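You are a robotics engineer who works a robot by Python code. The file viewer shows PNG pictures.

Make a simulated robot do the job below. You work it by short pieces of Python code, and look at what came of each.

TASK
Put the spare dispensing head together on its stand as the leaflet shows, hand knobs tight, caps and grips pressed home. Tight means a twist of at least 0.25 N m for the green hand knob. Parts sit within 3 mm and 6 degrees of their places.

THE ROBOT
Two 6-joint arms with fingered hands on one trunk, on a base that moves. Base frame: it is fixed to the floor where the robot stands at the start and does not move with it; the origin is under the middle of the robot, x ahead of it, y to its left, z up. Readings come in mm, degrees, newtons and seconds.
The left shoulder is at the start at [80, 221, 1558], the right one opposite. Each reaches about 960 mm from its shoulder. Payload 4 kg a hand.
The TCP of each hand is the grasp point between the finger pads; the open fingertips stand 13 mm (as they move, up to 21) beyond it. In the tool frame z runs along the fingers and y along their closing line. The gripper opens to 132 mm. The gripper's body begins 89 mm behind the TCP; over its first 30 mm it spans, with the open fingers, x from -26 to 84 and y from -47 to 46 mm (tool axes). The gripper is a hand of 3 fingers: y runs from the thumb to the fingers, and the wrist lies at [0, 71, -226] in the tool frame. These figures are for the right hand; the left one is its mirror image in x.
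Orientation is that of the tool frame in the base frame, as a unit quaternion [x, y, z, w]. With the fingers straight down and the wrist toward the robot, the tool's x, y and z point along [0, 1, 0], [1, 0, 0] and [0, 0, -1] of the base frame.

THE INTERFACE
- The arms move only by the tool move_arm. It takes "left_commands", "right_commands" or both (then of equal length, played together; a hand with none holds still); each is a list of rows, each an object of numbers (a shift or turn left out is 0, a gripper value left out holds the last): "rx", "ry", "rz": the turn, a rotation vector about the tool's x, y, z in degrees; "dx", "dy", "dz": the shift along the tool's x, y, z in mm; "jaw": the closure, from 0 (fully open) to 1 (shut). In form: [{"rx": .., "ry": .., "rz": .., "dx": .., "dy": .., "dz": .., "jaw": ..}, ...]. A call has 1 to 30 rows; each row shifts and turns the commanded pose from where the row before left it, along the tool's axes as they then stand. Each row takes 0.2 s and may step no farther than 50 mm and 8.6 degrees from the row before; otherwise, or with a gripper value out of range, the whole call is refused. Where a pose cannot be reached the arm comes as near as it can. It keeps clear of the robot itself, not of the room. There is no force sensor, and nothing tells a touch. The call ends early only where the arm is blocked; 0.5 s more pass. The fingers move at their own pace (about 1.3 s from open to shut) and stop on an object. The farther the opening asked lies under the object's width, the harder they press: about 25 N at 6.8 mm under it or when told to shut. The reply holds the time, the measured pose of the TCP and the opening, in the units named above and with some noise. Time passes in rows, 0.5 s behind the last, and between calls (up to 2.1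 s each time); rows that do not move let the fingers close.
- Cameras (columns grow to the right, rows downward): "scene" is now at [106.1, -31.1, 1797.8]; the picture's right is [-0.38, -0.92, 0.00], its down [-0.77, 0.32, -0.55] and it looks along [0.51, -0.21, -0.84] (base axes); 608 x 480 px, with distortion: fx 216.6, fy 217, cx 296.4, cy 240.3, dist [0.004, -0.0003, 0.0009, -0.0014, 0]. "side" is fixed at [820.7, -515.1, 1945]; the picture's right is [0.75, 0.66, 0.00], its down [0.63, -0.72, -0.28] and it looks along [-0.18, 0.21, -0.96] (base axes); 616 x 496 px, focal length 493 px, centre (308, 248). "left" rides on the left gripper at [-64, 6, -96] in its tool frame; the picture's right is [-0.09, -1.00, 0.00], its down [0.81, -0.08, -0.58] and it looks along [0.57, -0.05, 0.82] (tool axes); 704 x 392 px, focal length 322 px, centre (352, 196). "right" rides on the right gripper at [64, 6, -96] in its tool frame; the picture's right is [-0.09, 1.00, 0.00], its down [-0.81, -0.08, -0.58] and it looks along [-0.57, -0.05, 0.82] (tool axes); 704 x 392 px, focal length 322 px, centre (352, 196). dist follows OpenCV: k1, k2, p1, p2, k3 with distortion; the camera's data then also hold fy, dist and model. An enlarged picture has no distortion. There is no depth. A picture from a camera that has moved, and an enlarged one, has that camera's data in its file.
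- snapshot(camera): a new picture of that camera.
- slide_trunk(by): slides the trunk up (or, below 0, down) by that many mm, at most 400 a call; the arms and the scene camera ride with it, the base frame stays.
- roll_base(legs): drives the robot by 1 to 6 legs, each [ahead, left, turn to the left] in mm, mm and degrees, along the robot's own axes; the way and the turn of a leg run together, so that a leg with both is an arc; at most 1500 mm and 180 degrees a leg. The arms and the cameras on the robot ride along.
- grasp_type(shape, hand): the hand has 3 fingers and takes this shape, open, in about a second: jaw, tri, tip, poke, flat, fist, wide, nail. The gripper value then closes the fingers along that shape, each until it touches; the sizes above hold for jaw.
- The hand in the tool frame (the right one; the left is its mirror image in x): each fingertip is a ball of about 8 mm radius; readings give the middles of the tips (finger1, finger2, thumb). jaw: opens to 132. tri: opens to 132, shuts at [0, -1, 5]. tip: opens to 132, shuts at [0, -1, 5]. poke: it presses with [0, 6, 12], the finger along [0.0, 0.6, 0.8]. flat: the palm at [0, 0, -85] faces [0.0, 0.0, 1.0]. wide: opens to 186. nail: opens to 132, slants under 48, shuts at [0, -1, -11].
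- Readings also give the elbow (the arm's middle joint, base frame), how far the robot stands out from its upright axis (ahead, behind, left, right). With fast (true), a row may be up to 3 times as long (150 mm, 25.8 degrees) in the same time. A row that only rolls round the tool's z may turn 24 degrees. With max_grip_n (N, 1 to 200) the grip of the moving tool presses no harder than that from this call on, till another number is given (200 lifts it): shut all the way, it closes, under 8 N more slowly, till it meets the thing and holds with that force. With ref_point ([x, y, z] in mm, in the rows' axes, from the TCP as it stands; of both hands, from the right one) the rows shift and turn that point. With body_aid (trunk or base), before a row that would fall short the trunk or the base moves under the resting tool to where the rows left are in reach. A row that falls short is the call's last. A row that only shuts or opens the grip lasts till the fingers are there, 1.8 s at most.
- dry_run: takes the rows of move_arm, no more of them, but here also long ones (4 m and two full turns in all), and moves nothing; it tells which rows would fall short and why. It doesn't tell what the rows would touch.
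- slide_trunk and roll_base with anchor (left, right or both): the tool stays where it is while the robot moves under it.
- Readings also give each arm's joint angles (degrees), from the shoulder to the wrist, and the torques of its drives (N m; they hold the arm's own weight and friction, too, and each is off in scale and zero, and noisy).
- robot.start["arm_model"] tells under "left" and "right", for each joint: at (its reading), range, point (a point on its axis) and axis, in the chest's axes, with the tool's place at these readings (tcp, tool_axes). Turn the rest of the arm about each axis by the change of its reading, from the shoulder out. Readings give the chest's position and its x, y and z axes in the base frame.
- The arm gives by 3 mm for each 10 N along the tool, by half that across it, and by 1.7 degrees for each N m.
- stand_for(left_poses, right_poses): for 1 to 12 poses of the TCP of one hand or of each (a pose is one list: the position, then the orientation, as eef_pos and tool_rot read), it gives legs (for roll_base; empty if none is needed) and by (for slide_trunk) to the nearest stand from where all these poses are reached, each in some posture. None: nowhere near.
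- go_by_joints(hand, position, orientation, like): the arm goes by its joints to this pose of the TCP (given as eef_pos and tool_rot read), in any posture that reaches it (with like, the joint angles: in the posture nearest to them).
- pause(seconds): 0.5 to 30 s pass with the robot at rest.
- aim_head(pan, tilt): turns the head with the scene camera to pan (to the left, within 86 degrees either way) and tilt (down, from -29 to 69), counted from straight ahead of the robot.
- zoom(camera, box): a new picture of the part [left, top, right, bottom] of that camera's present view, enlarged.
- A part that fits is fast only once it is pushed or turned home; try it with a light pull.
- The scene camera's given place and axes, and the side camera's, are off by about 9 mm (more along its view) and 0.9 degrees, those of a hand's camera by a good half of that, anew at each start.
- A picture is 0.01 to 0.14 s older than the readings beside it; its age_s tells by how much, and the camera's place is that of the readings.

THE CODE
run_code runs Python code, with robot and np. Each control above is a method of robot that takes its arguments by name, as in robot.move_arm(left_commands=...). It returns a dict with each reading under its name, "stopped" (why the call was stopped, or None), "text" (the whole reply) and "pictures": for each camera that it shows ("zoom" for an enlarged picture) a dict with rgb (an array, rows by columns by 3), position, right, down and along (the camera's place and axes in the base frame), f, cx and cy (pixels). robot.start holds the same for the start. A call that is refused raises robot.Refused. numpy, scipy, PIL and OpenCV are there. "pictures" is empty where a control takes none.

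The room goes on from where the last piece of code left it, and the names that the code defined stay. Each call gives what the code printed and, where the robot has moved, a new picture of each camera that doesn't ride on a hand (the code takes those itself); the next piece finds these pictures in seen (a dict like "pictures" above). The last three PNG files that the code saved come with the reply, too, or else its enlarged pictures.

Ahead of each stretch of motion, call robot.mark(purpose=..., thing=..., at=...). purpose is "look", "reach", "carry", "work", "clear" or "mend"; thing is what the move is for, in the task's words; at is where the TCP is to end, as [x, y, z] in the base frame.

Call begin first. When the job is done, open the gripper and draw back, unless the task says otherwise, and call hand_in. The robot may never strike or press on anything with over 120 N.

Request:
begin()

```text
The code runs in /workdir/runs/start0.
time: 0.0
left_eef_pos: [598.4, 220.1, 941.3]
left_tool_rot: [0.707, 0.707, 0.0, 0.0]
left_width: 131.7
left_shape: jaw
left_fingertips: [[-11.8, 73.2, 4.5], [11.4, 73.5, 4.8], [0.8, -74.8, 4.2]]
left_joint angles: [0.0, 38.9, 0.0, 36.9, 0.0, -115.6, 0.0]
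left_joint torques: [1.44, 28.66, 0.82, 7.15, 0.07, -0.42, -0.06]
left_elbow: [343.0, 221.8, 1290.7]
right_eef_pos: [267.0, -602.4, 941.6]
right_tool_rot: [0.707, 0.707, 0.0, 0.0]
right_width: 131.6
right_shape: jaw
right_fingertips: [[11.6, 74.5, 5.7], [-11.7, 74.2, 4.9], [-0.6, -75.2, 3.4]]
right_joint angles: [56.3, 12.1, 0.0, 79.0, -35.1, -111.8, -63.6]
right_joint torques: [0.24, 16.42, -0.14, 9.28, -0.4, -0.1, 0.0]
right_elbow: [146.4, -317.5, 1200.6]
trunk travel left (down, up): [-811.0, 29.0]
robot x, y, heading: [-1.6, 1.4, 0.0]
stands out: [725.0, 290.0, 291.0, 656.0]
chest position: [4.1, -1.5, 1558.7]
chest axes: [[1.0, 0.0, -0.0025], [0.0, 1.0, 0.0009], [0.0025, -0.0009, 1.0]]
head pan, tilt: [-22.4, 56.7]
at 0 s; pictures: scene, side
```

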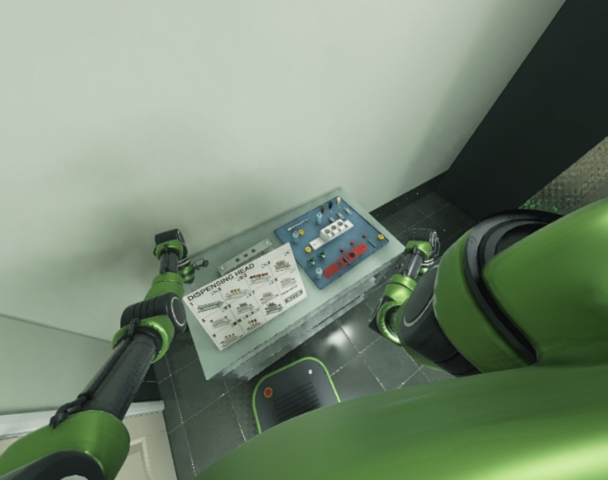

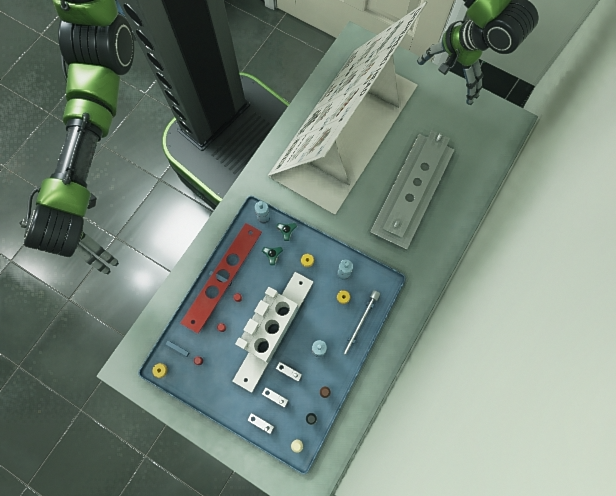

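```python
import numpy as np
from PIL import Image
print(robot.start.keys())
for k,v in robot.start['pictures'].items():
    print(k,{a:b for a,b in v.items() if a!='rgb'})
print(robot.start['arm_model'])
r=robot.zoom(camera='scene', box=[180,235,315,355])
print(r['text'])
Image.fromarray(r['pictures']['zoom']['rgb']).save('leaf.png')
print(r['pictures']['zoom']['rgb'].shape)
```

```text
dict_keys(['stopped', 'text', 'time', 'left_eef_pos', 'left_tool_rot', 'left_width', 'left_shape', 'left_fingertips', 'left_joint angles', 'left_joint torques', 'left_elbow', 'right_eef_pos', 'right_tool_rot', 'right_width', 'right_shape', 'right_fingertips', 'right_joint angles', 'right_joint torques', 'right_elbow', 'trunk travel left (down, up)', 'robot x, y, heading', 'stands out', 'chest position', 'chest axes', 'head pan, tilt', 'pictures', 'arm_model'])
scene {'position': array([ 106.1,  -31.1, 1797.8]), 'right': array([-3.818e-01, -9.242e-01,  1.000e-04]), 'down': array([-0.7738,  0.3196, -0.5468]), 'along': array([ 0.5054, -0.2089, -0.8372]), 'f': 216.6, 'cx': 296.4, 'cy': 240.3, 'fy': 217.0, 'dist': array([ 0.004 , -0.0003,  0.0009, -0.0014,  0.    ]), 'model': 'radial', 'age_s': 0.023}
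right {'position': array([ 272.5, -539.4, 1037.9]), 'right': array([ 0.9956, -0.0937, -0.0014]), 'down': array([-0.0759, -0.8153,  0.574 ]), 'along': array([-0.0549, -0.5713, -0.8189]), 'f': 322.5, 'cx': 352.0, 'cy': 196.0, 'age_s': 0.048}
left {'position': array([ 605. ,  154.9, 1039.6]), 'right': array([-9.956e-01, -9.400e-02, -8.000e-04]), 'down': array([-0.0774,  0.8149,  0.5744]), 'along': array([-0.0533,  0.572 , -0.8186]), 'f': 322.5, 'cx': 352.0, 'cy': 196.0, 'age_s': 0.035}
side {'position': array([ 820.7, -515.1, 1945. ]), 'right': array([0.7518, 0.6594, 0.    ]), 'down': array([ 0.6337, -0.7225, -0.2766]), 'along': array([-0.1824,  0.2079, -0.961 ]), 'f': 493.1, 'cx': 308.0, 'cy': 248.0, 'age_s': 0.056}
{'left': {'at': [0.01, 38.92, 0.0, 36.88, 0.01, -115.62, 0.0], 'range': [[-107.0, 107.0], [-66.0, 124.0], [0.0, 0.0], [2.0, 147.0], [-164.0, 164.0], [-115.0, 115.0], [-172.0, 172.0]], 'point': [[75.8, 222.3, 103.7], [76.0, 222.2, 0.1], [146.9, 222.1, -87.2], [341.8, 222.0, -267.1], [438.8, 222.0, -330.5], [664.4, 222.0, -386.9], [619.7, 221.9, -440.8]], 'axis': [[-0.0025, 0.0009, 1.0], [0.0002, -1.0, 0.0009], [0.0, 0.0, 0.0], [0.0002, -1.0, 0.0009], [-0.9701, 0.0, 0.2428], [0.0002, -1.0, 0.001], [0.6384, 0.0009, 0.7697]], 'slides': [False, False, False, False, False, False, False], 'tcp': [595.0, 221.7, -613.0], 'tool_axes': [[-0.0003, 1.0, -0.001], [1.0, 0.0003, 0.0058], [0.0058, -0.001, -1.0]]}, 'right': {'at': [56.32, 12.15, 0.0, 78.99, -35.09, -111.78, -63.63], 'range': [[-107.0, 107.0], [-66.0, 124.0], [0.0, 0.0], [2.0, 147.0], [-164.0, 164.0], [-115.0, 115.0], [-172.0, 172.0]], 'point': [[75.8, -219.4, 104.1], [76.0, -219.4, 0.5], [89.5, -239.2, -109.4], [141.3, -316.3, -357.8], [202.5, -408.0, -393.4], [331.4, -601.5, -388.3], [286.6, -601.6, -442.1]], 'axis':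 [[0.0025, -0.0009, -1.0], [-0.8322, -0.5545, -0.0016], [0.0, 0.0, 0.0], [-0.8322, -0.5545, -0.0016], [0.5543, -0.832, 0.022], [-0.6887, -0.4437, 0.5735], [-0.6397, -0.0006, -0.7687]], 'slides': [False, False, False, False, False, False, False], 'tcp': [261.6, -601.7, -614.2], 'tool_axes': [[0.0, 1.0, -0.0008], [1.0, 0.0, 0.0041], [0.0041, -0.0008, -1.0]]}}
4.01 times; it has an f, cx and cy of its own
(480, 608, 3)
at 0 s; pictures: leaf.png
```

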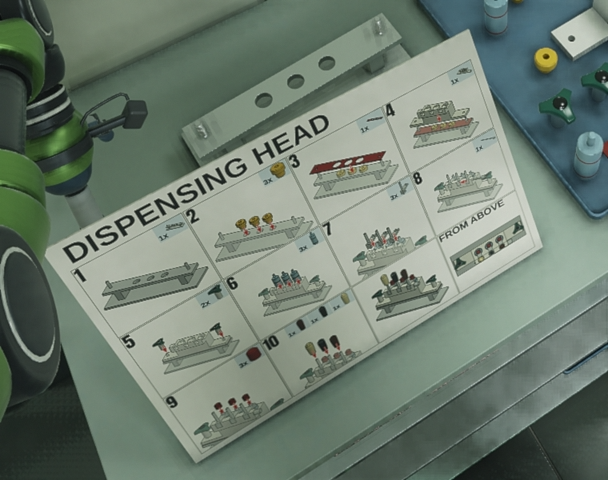

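```python
import cv2
def Z(cam,box,name=None,up=1):
    r=robot.zoom(camera=cam, box=[float(b) for b in box])
    p=r['pictures']['zoom']
    if name:
        im=Image.fromarray(p['rgb'])
        if up!=1: im=im.resize((int(im.width*up),int(im.height*up)),Image.LANCZOS)
        im.save(name)
    return p
def S(cam,name=None,up=1):
    r=robot.snapshot(camera=cam)
    p=r['pictures'][cam]
    if name:
        im=Image.fromarray(p['rgb'])
        if up!=1: im=im.resize((int(im.width*up),int(im.height*up)),Image.LANCZOS)
        im.save(name)
    return p
a=Z('scene',[185,265,265,328],'a.png',2)
b=Z('scene',[235,240,315,303],'b.png',2)
c=Z('scene',[205,290,285,353],'c.png',2)
```

```text
at 0 s; pictures: a.png, b.png, c.png
```

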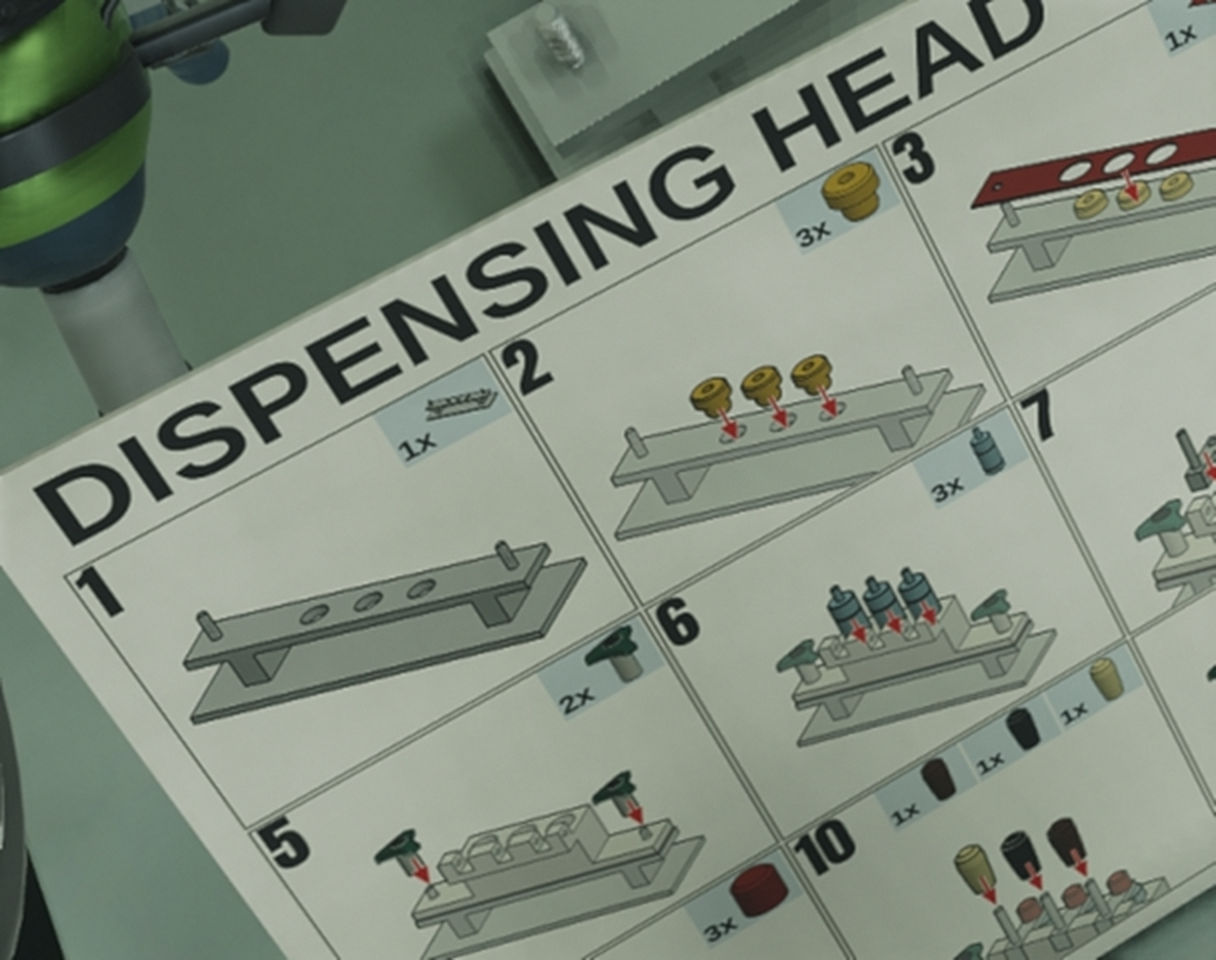

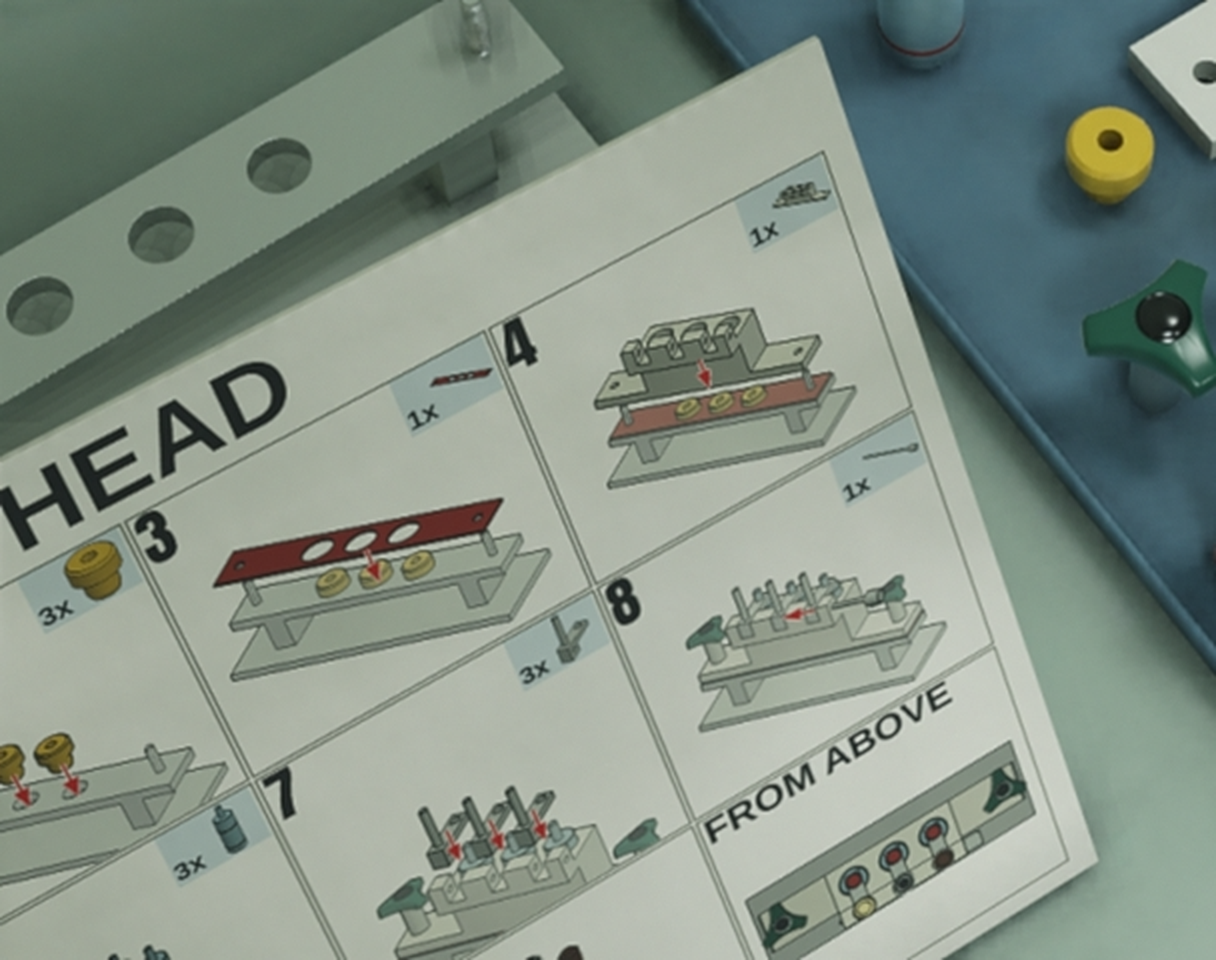

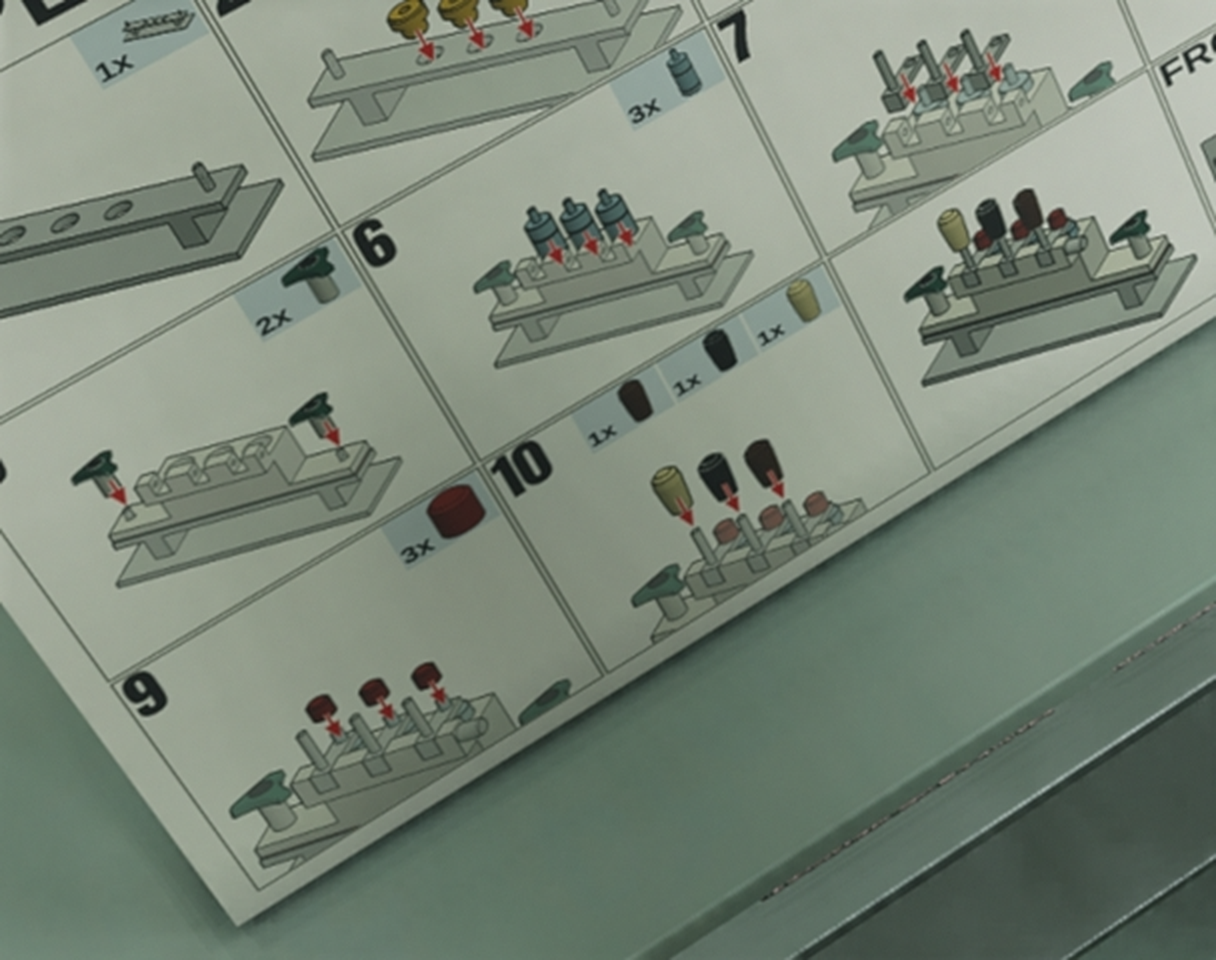

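```python
a=Z('side',[130,190,420,480],'a.png',2)
b=Z('side',[350,120,480,260],'b.png',2)
l=S('left','c.png',1.5)
```

```text
at 0 s; pictures: a.png, b.png, c.png
```

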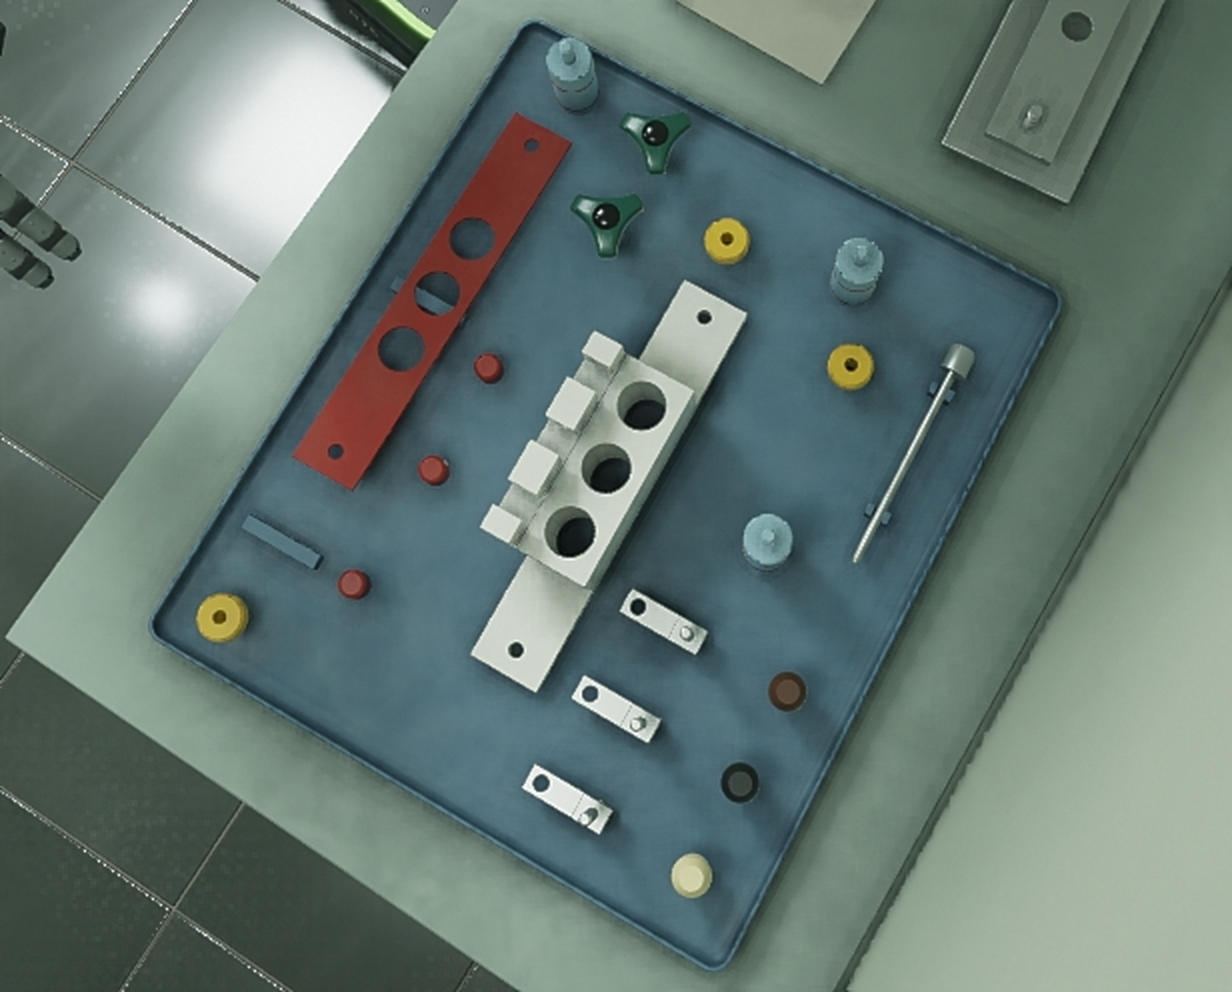

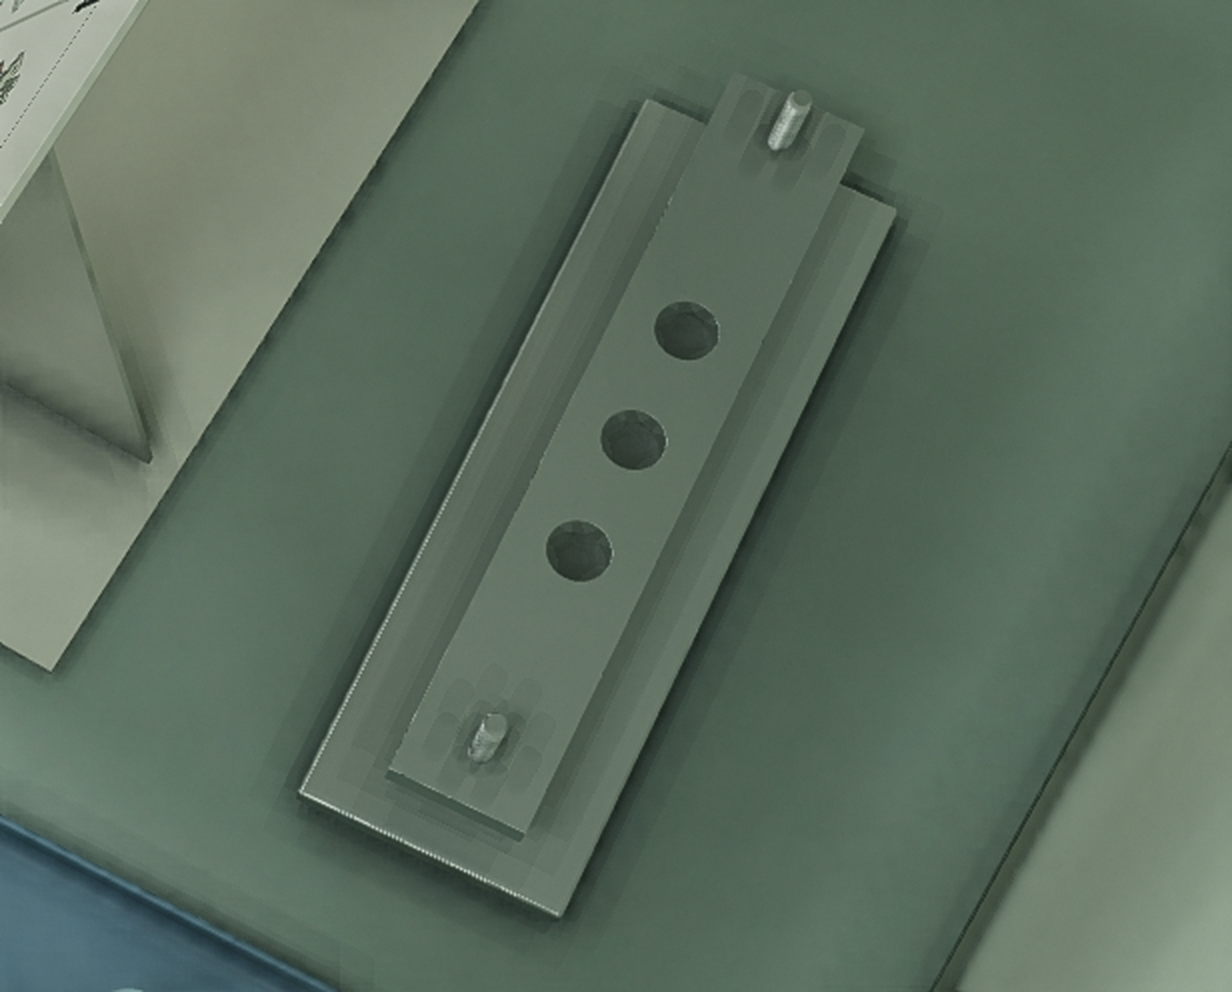

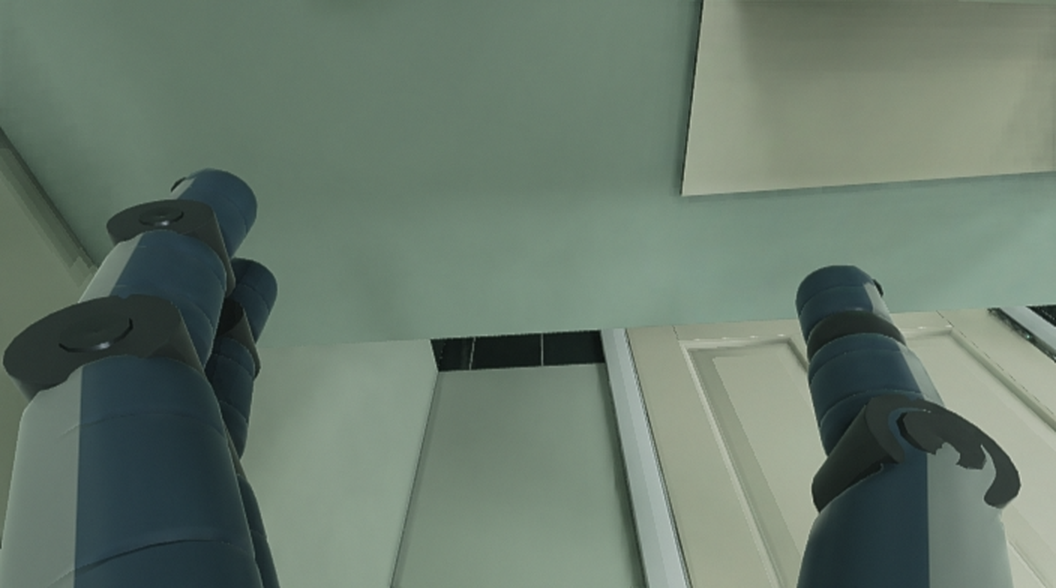

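```python
def proj(p,X):
    X=np.asarray(X,float); d=X-p['position']
    z=d@p['along']
    return np.stack([p['cx']+p['f']*(d@p['right'])/z, p['cy']+p.get('fy',p['f'])*(d@p['down'])/z],-1)
def ray(p,u,v):
    d=p['along']+(u-p['cx'])/p['f']*p['right']+(v-p['cy'])/p.get('fy',p['f'])*p['down']
    return d/np.linalg.norm(d)
def onz(p,u,v,z):
    d=ray(p,u,v); t=(z-p['position'][2])/d[2]; return p['position']+t*d
def tri(obs):
    A=np.zeros((3,3));b=np.zeros(3)
    for p,u,v in obs:
        d=ray(p,u,v);M=np.eye(3)-np.outer(d,d);A+=M;b+=M@p['position']
    X=np.linalg.solve(A,b)
    res=[np.linalg.norm(np.cross(X-p['position'],ray(p,u,v))) for p,u,v in obs]
    return X,res
sc1=Z('scene',[270,190,395,290],'a.png',2)
print({k:v for k,v in sc1.items() if k!='rgb'})
sc2=Z('scene',[280,195,360,258],'b.png',2)
sc3=Z('scene',[305,222,390,290],'c.png',2)
```

```text
{'position': array([ 106.1,  -31.1, 1797.8]), 'right': array([-3.818e-01, -9.242e-01,  1.000e-04]), 'down': array([-0.7738,  0.3196, -0.5468]), 'along': array([ 0.5054, -0.2089, -0.8372]), 'f': 1041.0, 'cx': 130.1, 'cy': 241.5, 'age_s': 0.023}
at 0 s; pictures: a.png, b.png, c.png
```

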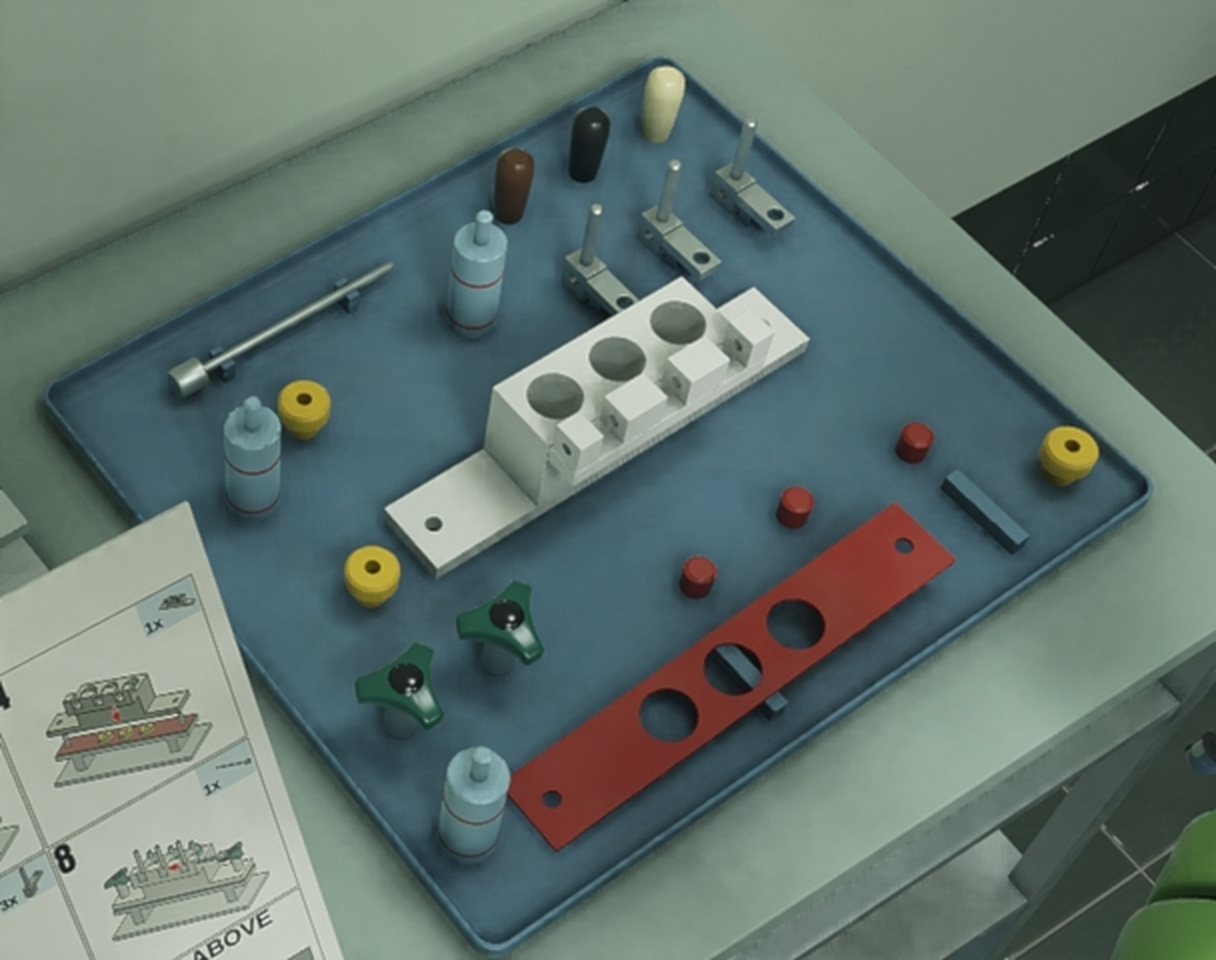

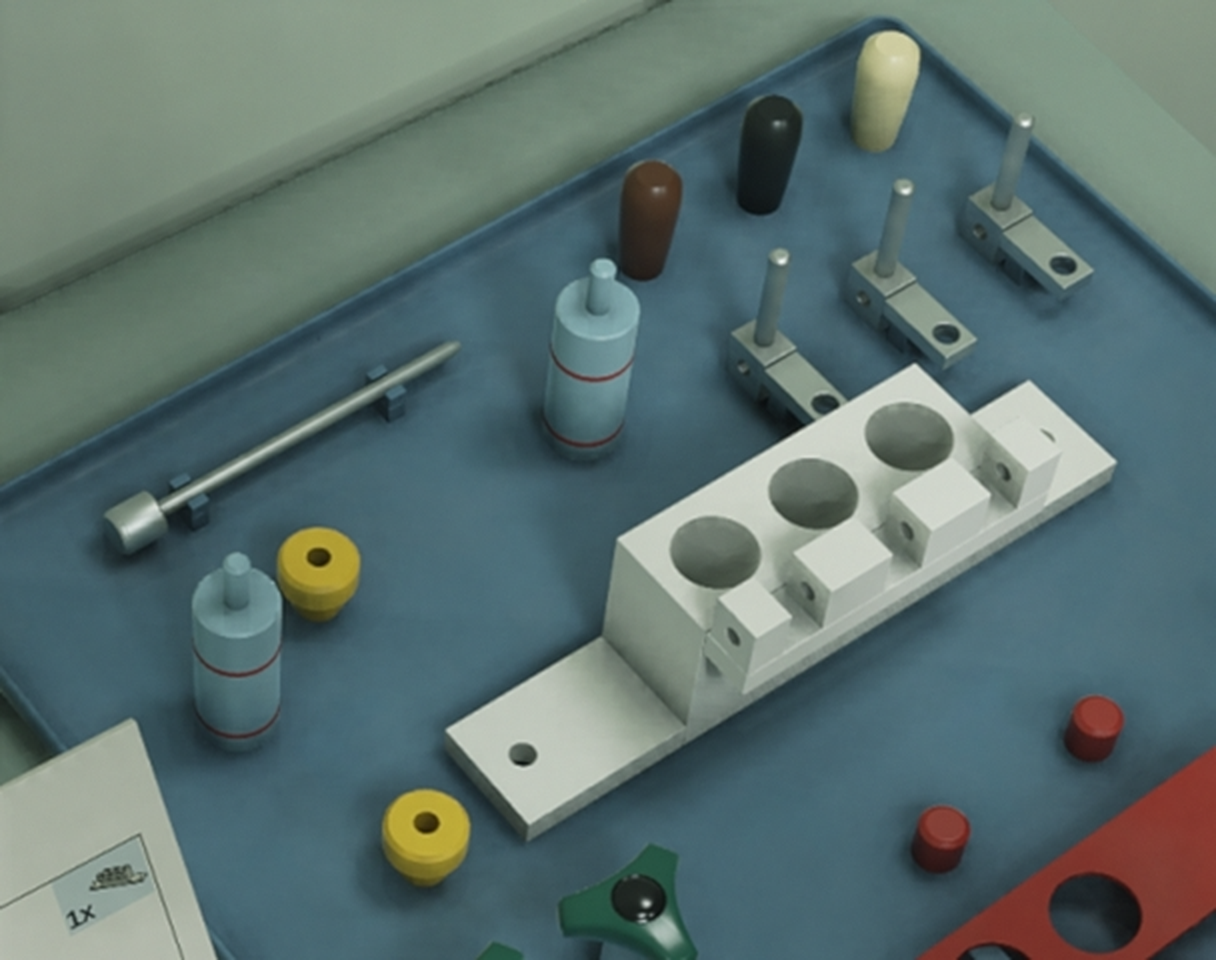

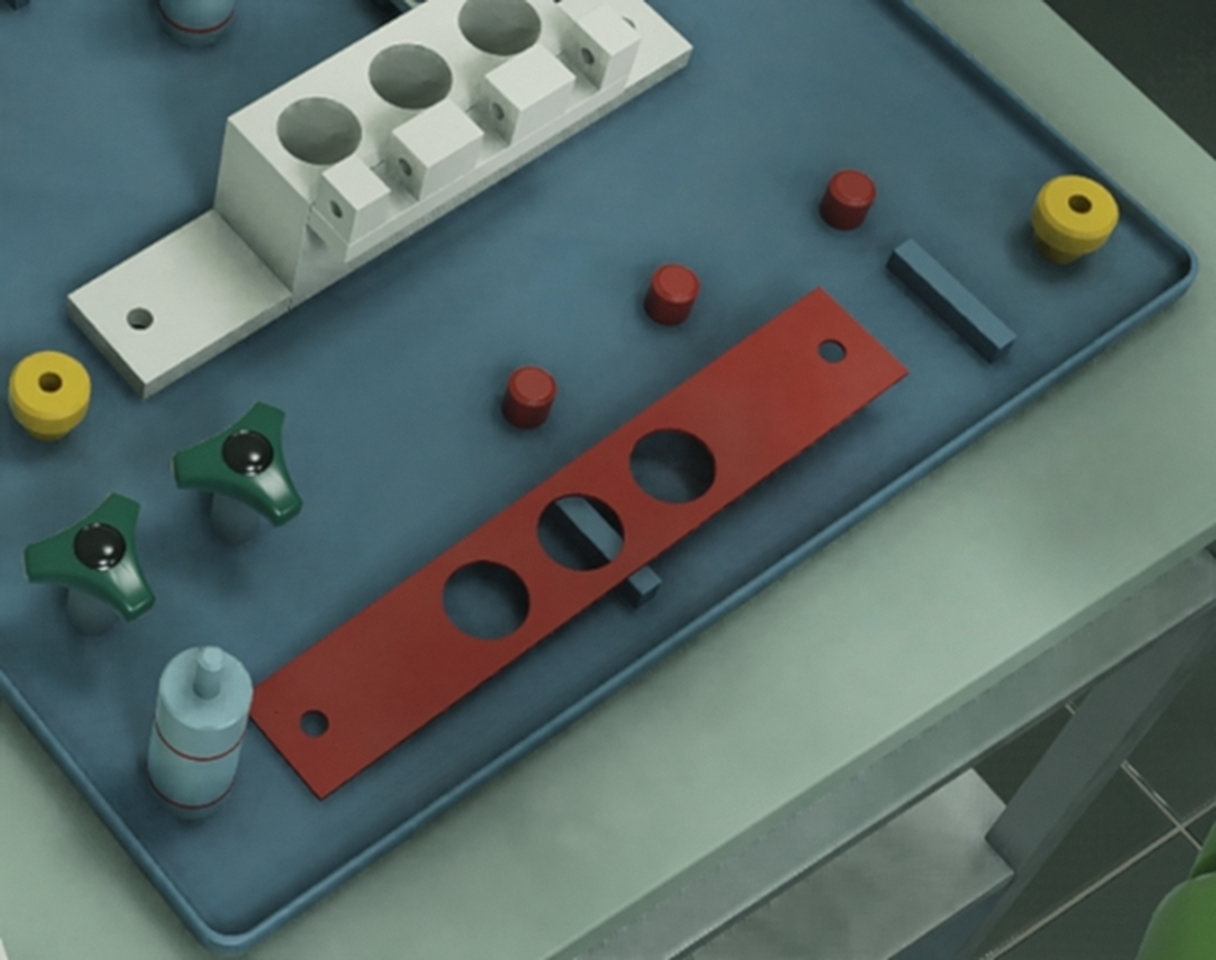

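```python
sd1=Z('side',[130,190,420,480])
# coordinates read from 2x pictures
pairs={
'noz1':((372,567),(727,239)),
'noz2':((304,399),(851,365)),
'noz3':((1072,446),(220,617)),
'pis1_top':((481,756),(568,47)),
'pis2_top':((252,405),(861,250)),
'pis3_top':((484,218),(768,537)),
'knob1':((407,677),(654,132)),
'knob2':((507,614),(605,216)),
'cap1':((699,570),(488,367)),
'cap2':((796,500),(432,470)),
'cap3':((916,436),(352,584)),
'gask_h1':((552,799),(531,145)),
'gask_h2':((904,546),(335,451)),
'gask_b1':((668,715),(472,238)),
'gask_b2':((733,669),(436,293)),
'gask_b3':((796,624),(400,348)),
'body_h1':((433,524),(704,317)),
'body_b1':((555,395),(641,405)),
'body_b2':((617,358),(606,467)),
'body_b3':((678,322),(569,531)),
'lev1_top':((597,209),(688,634)),
'lev2_top':((675,164),(638,724)),
'lev3_top':((751,123),(587,817)),
'lev2_hole':((701,258),(589,693)),
'lev3_hole':((776,214),(541,783)),
'brown':((515,160),(788,692)),
'black':((592,118),(741,784)),
'cream':((665,77),(692,878)),
'pin_tip':((392,266),(855,561)),
'pin_head':((188,377),(958,361)),
'tray1':((490,950),(532,20)),
'tray2':((47,398),(1062,296)),
'tray3':((663,59),(716,969)),
'tray4':((1152,490),(150,630)),
}
P0={}
for k,(a,b) in pairs.items():
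    X,res=tri([(sc1,a[0]/2,a[1]/2),(sd1,b[0]/2,b[1]/2)])
    P0[k]=X
    print(k,X.round(1),np.round(res,1))
sc4=Z('scene',[205,230,285,293],'a.png',2)
sd2=Z('side',[360,125,470,255],'b.png',2)
```

```text
noz1 [ 622.7 -302.3  828. ] [7.5 7.5]
noz2 [ 742.3 -312.9  824.5] [8. 8.]
noz3 [ 543.8 -703.8  824. ] [4.1 4.1]
pis1_top [ 469.3 -286.8  900. ] [7.4 7.4]
pis2_top [ 703.6 -264.9  895.1] [8.1 8.1]
pis3_top [ 777.6 -439.4  887.6] [6.8 6.8]
knob1 [ 540.9 -284.   856.8] [7.3 7.3]
knob2 [ 555.4 -348.6  854.1] [6.7 6.7]
cap1 [ 558.2 -472.4  814.4] [5.9 5.9]
cap2 [ 578.  -546.7  812.3] [5.1 5.1]
cap3 [ 590.3 -634.5  810.2] [4.4 4.4]
gask_h1 [ 469.7 -337.3  808. ] [6.8 6.8]
gask_h2 [ 523.5 -579.7  824.4] [4.9 4.9]
gask_b1 [ 487.  -414.2  813.3] [6.3 6.3]
gask_b2 [ 496.5 -458.5  816.1] [5.8 5.8]
gask_b3 [ 505.9 -502.   819.7] [5.5 5.5]
body_h1 [ 644.3 -350.5  810.3] [7.3 7.3]
body_b1 [ 661.5 -428.4  869.9] [6.5 6.5]
body_b2 [ 671.2 -472.2  869. ] [6.2 6.2]
body_b3 [ 680.9 -516.6  867.8] [5.7 5.7]
lev1_top [ 777.8 -515.3  861.2] [7.2 7.2]
lev2_top [ 790.6 -575.   861.4] [6.5 6.5]
lev3_top [ 803.6 -635.1  858.9] [6.2 6.2]
lev2_hole [ 753.4 -583.3  811.1] [5.4 5.4]
lev3_hole [ 767.5 -644.1  809.4] [5.5 5.5]
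brown [ 848.2 -499.7  838.2] [6.6 6.6]
black [ 862.2 -560.4  836.5] [6.4 6.4]
cream [ 876.  -620.6  835.2] [5.5 5.5]
pin_tip [ 827.3 -407.9  803.4] [8.2 8.2]
pin_head [ 794.  -260.4  808.5] [8.7 8.7]
tray1 [ 407.2 -269.8  814.8] [7.7 7.7]
tray2 [ 818.1 -178.1  801.8] [11.1 11.1]
tray3 [ 925.3 -654.2  792. ] [5.2 5.2]
tray4 [ 510.2 -743.2  802.9] [3.9 3.9]
at 0 s; pictures: a.png, b.png
```

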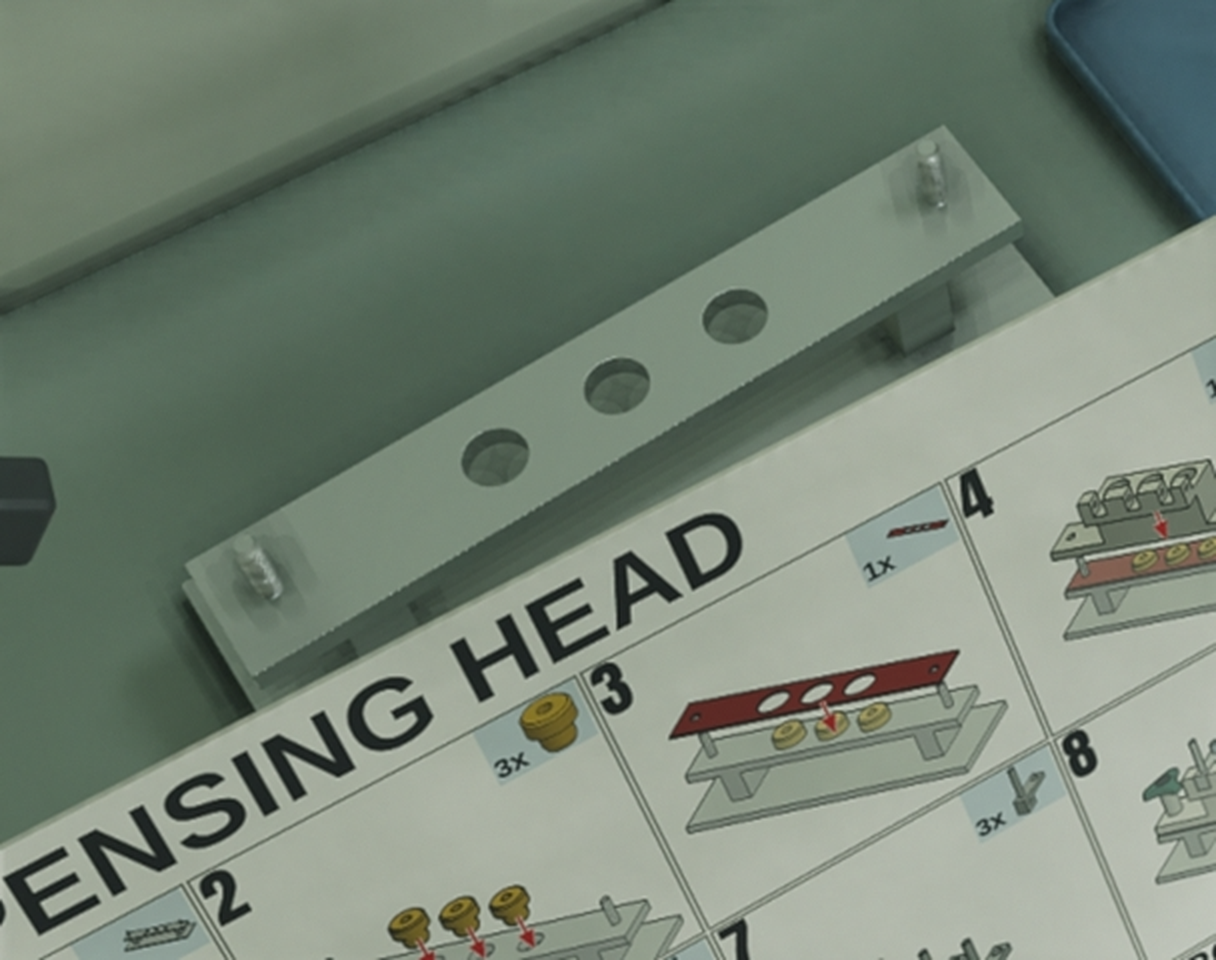

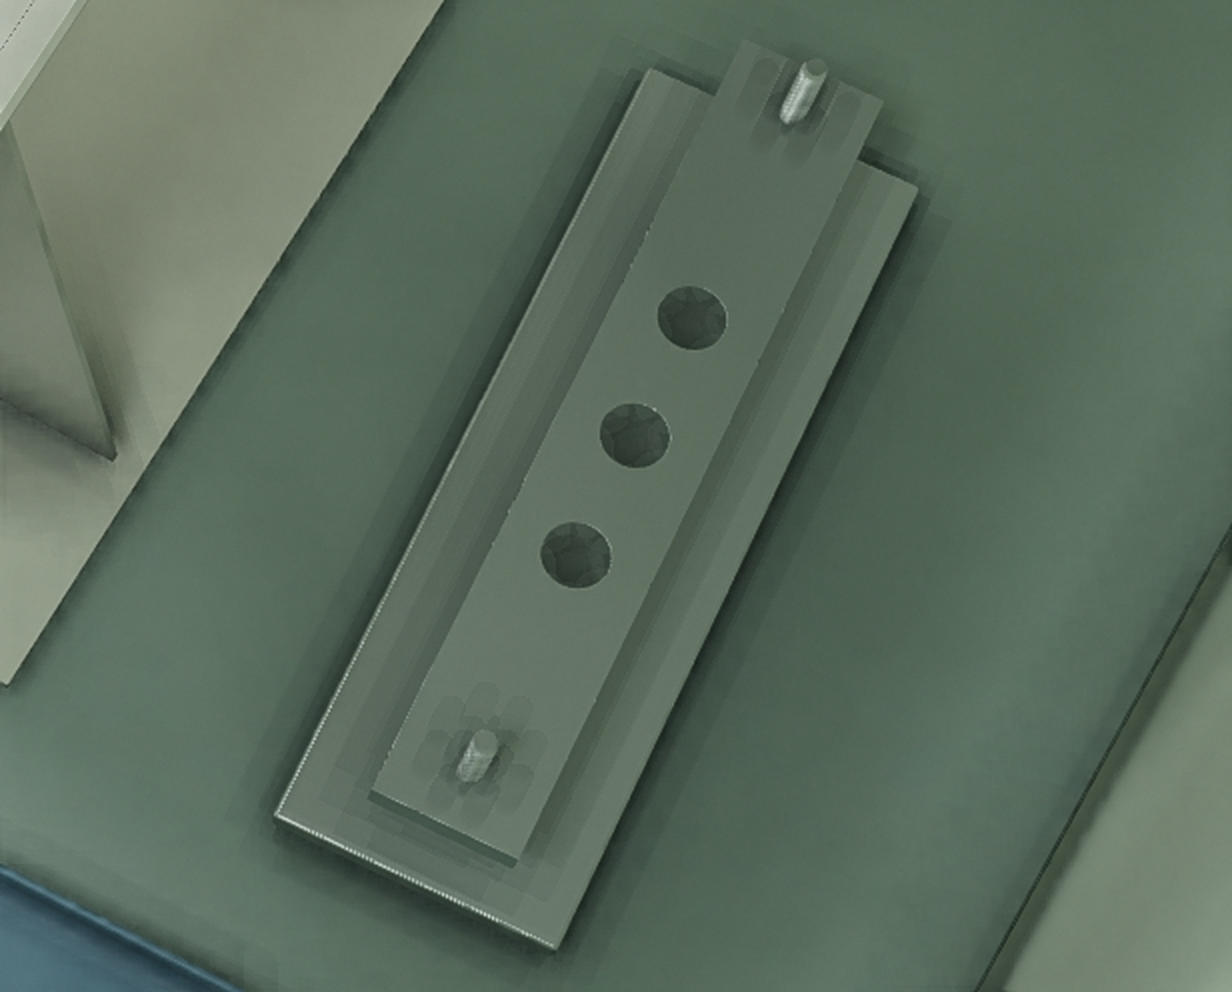

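```python
pairs2={
'hL':((495,457),(692,318)),
'hM':((617,385),(635,435)),
'hR':((735,316),(576,555)),
'studL':((246,544),(815,68)),
'studR':((928,148),(484,740)),
'cLfar':((184,566),(884,101)),
'cLnear':((254,675),(744,40)),
'cRfar':((944,125),(516,858)),
'cRnear':((1022,219),(370,791)),
}
for k,(a,b) in pairs2.items():
    X,res=tri([(sc4,a[0]/2,a[1]/2),(sd2,b[0]/2,b[1]/2)])
    P0[k]=X
    print(k,X.round(1),np.round(res,1))
sd3=Z('side',[400,20,520,117],'a.png',2)
sd4=Z('side',[40,200,145,285],'b.png',2)
sc5=Z('scene',[380,210,460,273],'c.png',2)
```

```text
hL [686.8  52.  853.2] [9.7 9.7]
hM [697.7   8.5 853.1] [9.7 9.7]
hR [708.5 -34.8 852.2] [9.5 9.5]
studL [667.5 128.  885. ] [10. 10.]
studR [ 727.4 -112.3  882. ] [9.1 9.1]
cLfar [686.9 153.1 852.7] [10. 10.]
cLnear [639.9 140.  854.4] [9.9 9.9]
cRfar [ 755.6 -123.5  850.4] [9.1 9.1]
cRnear [ 708.7 -135.9  850.5] [9. 9.]
at 0 s; pictures: a.png, b.png, c.png
```

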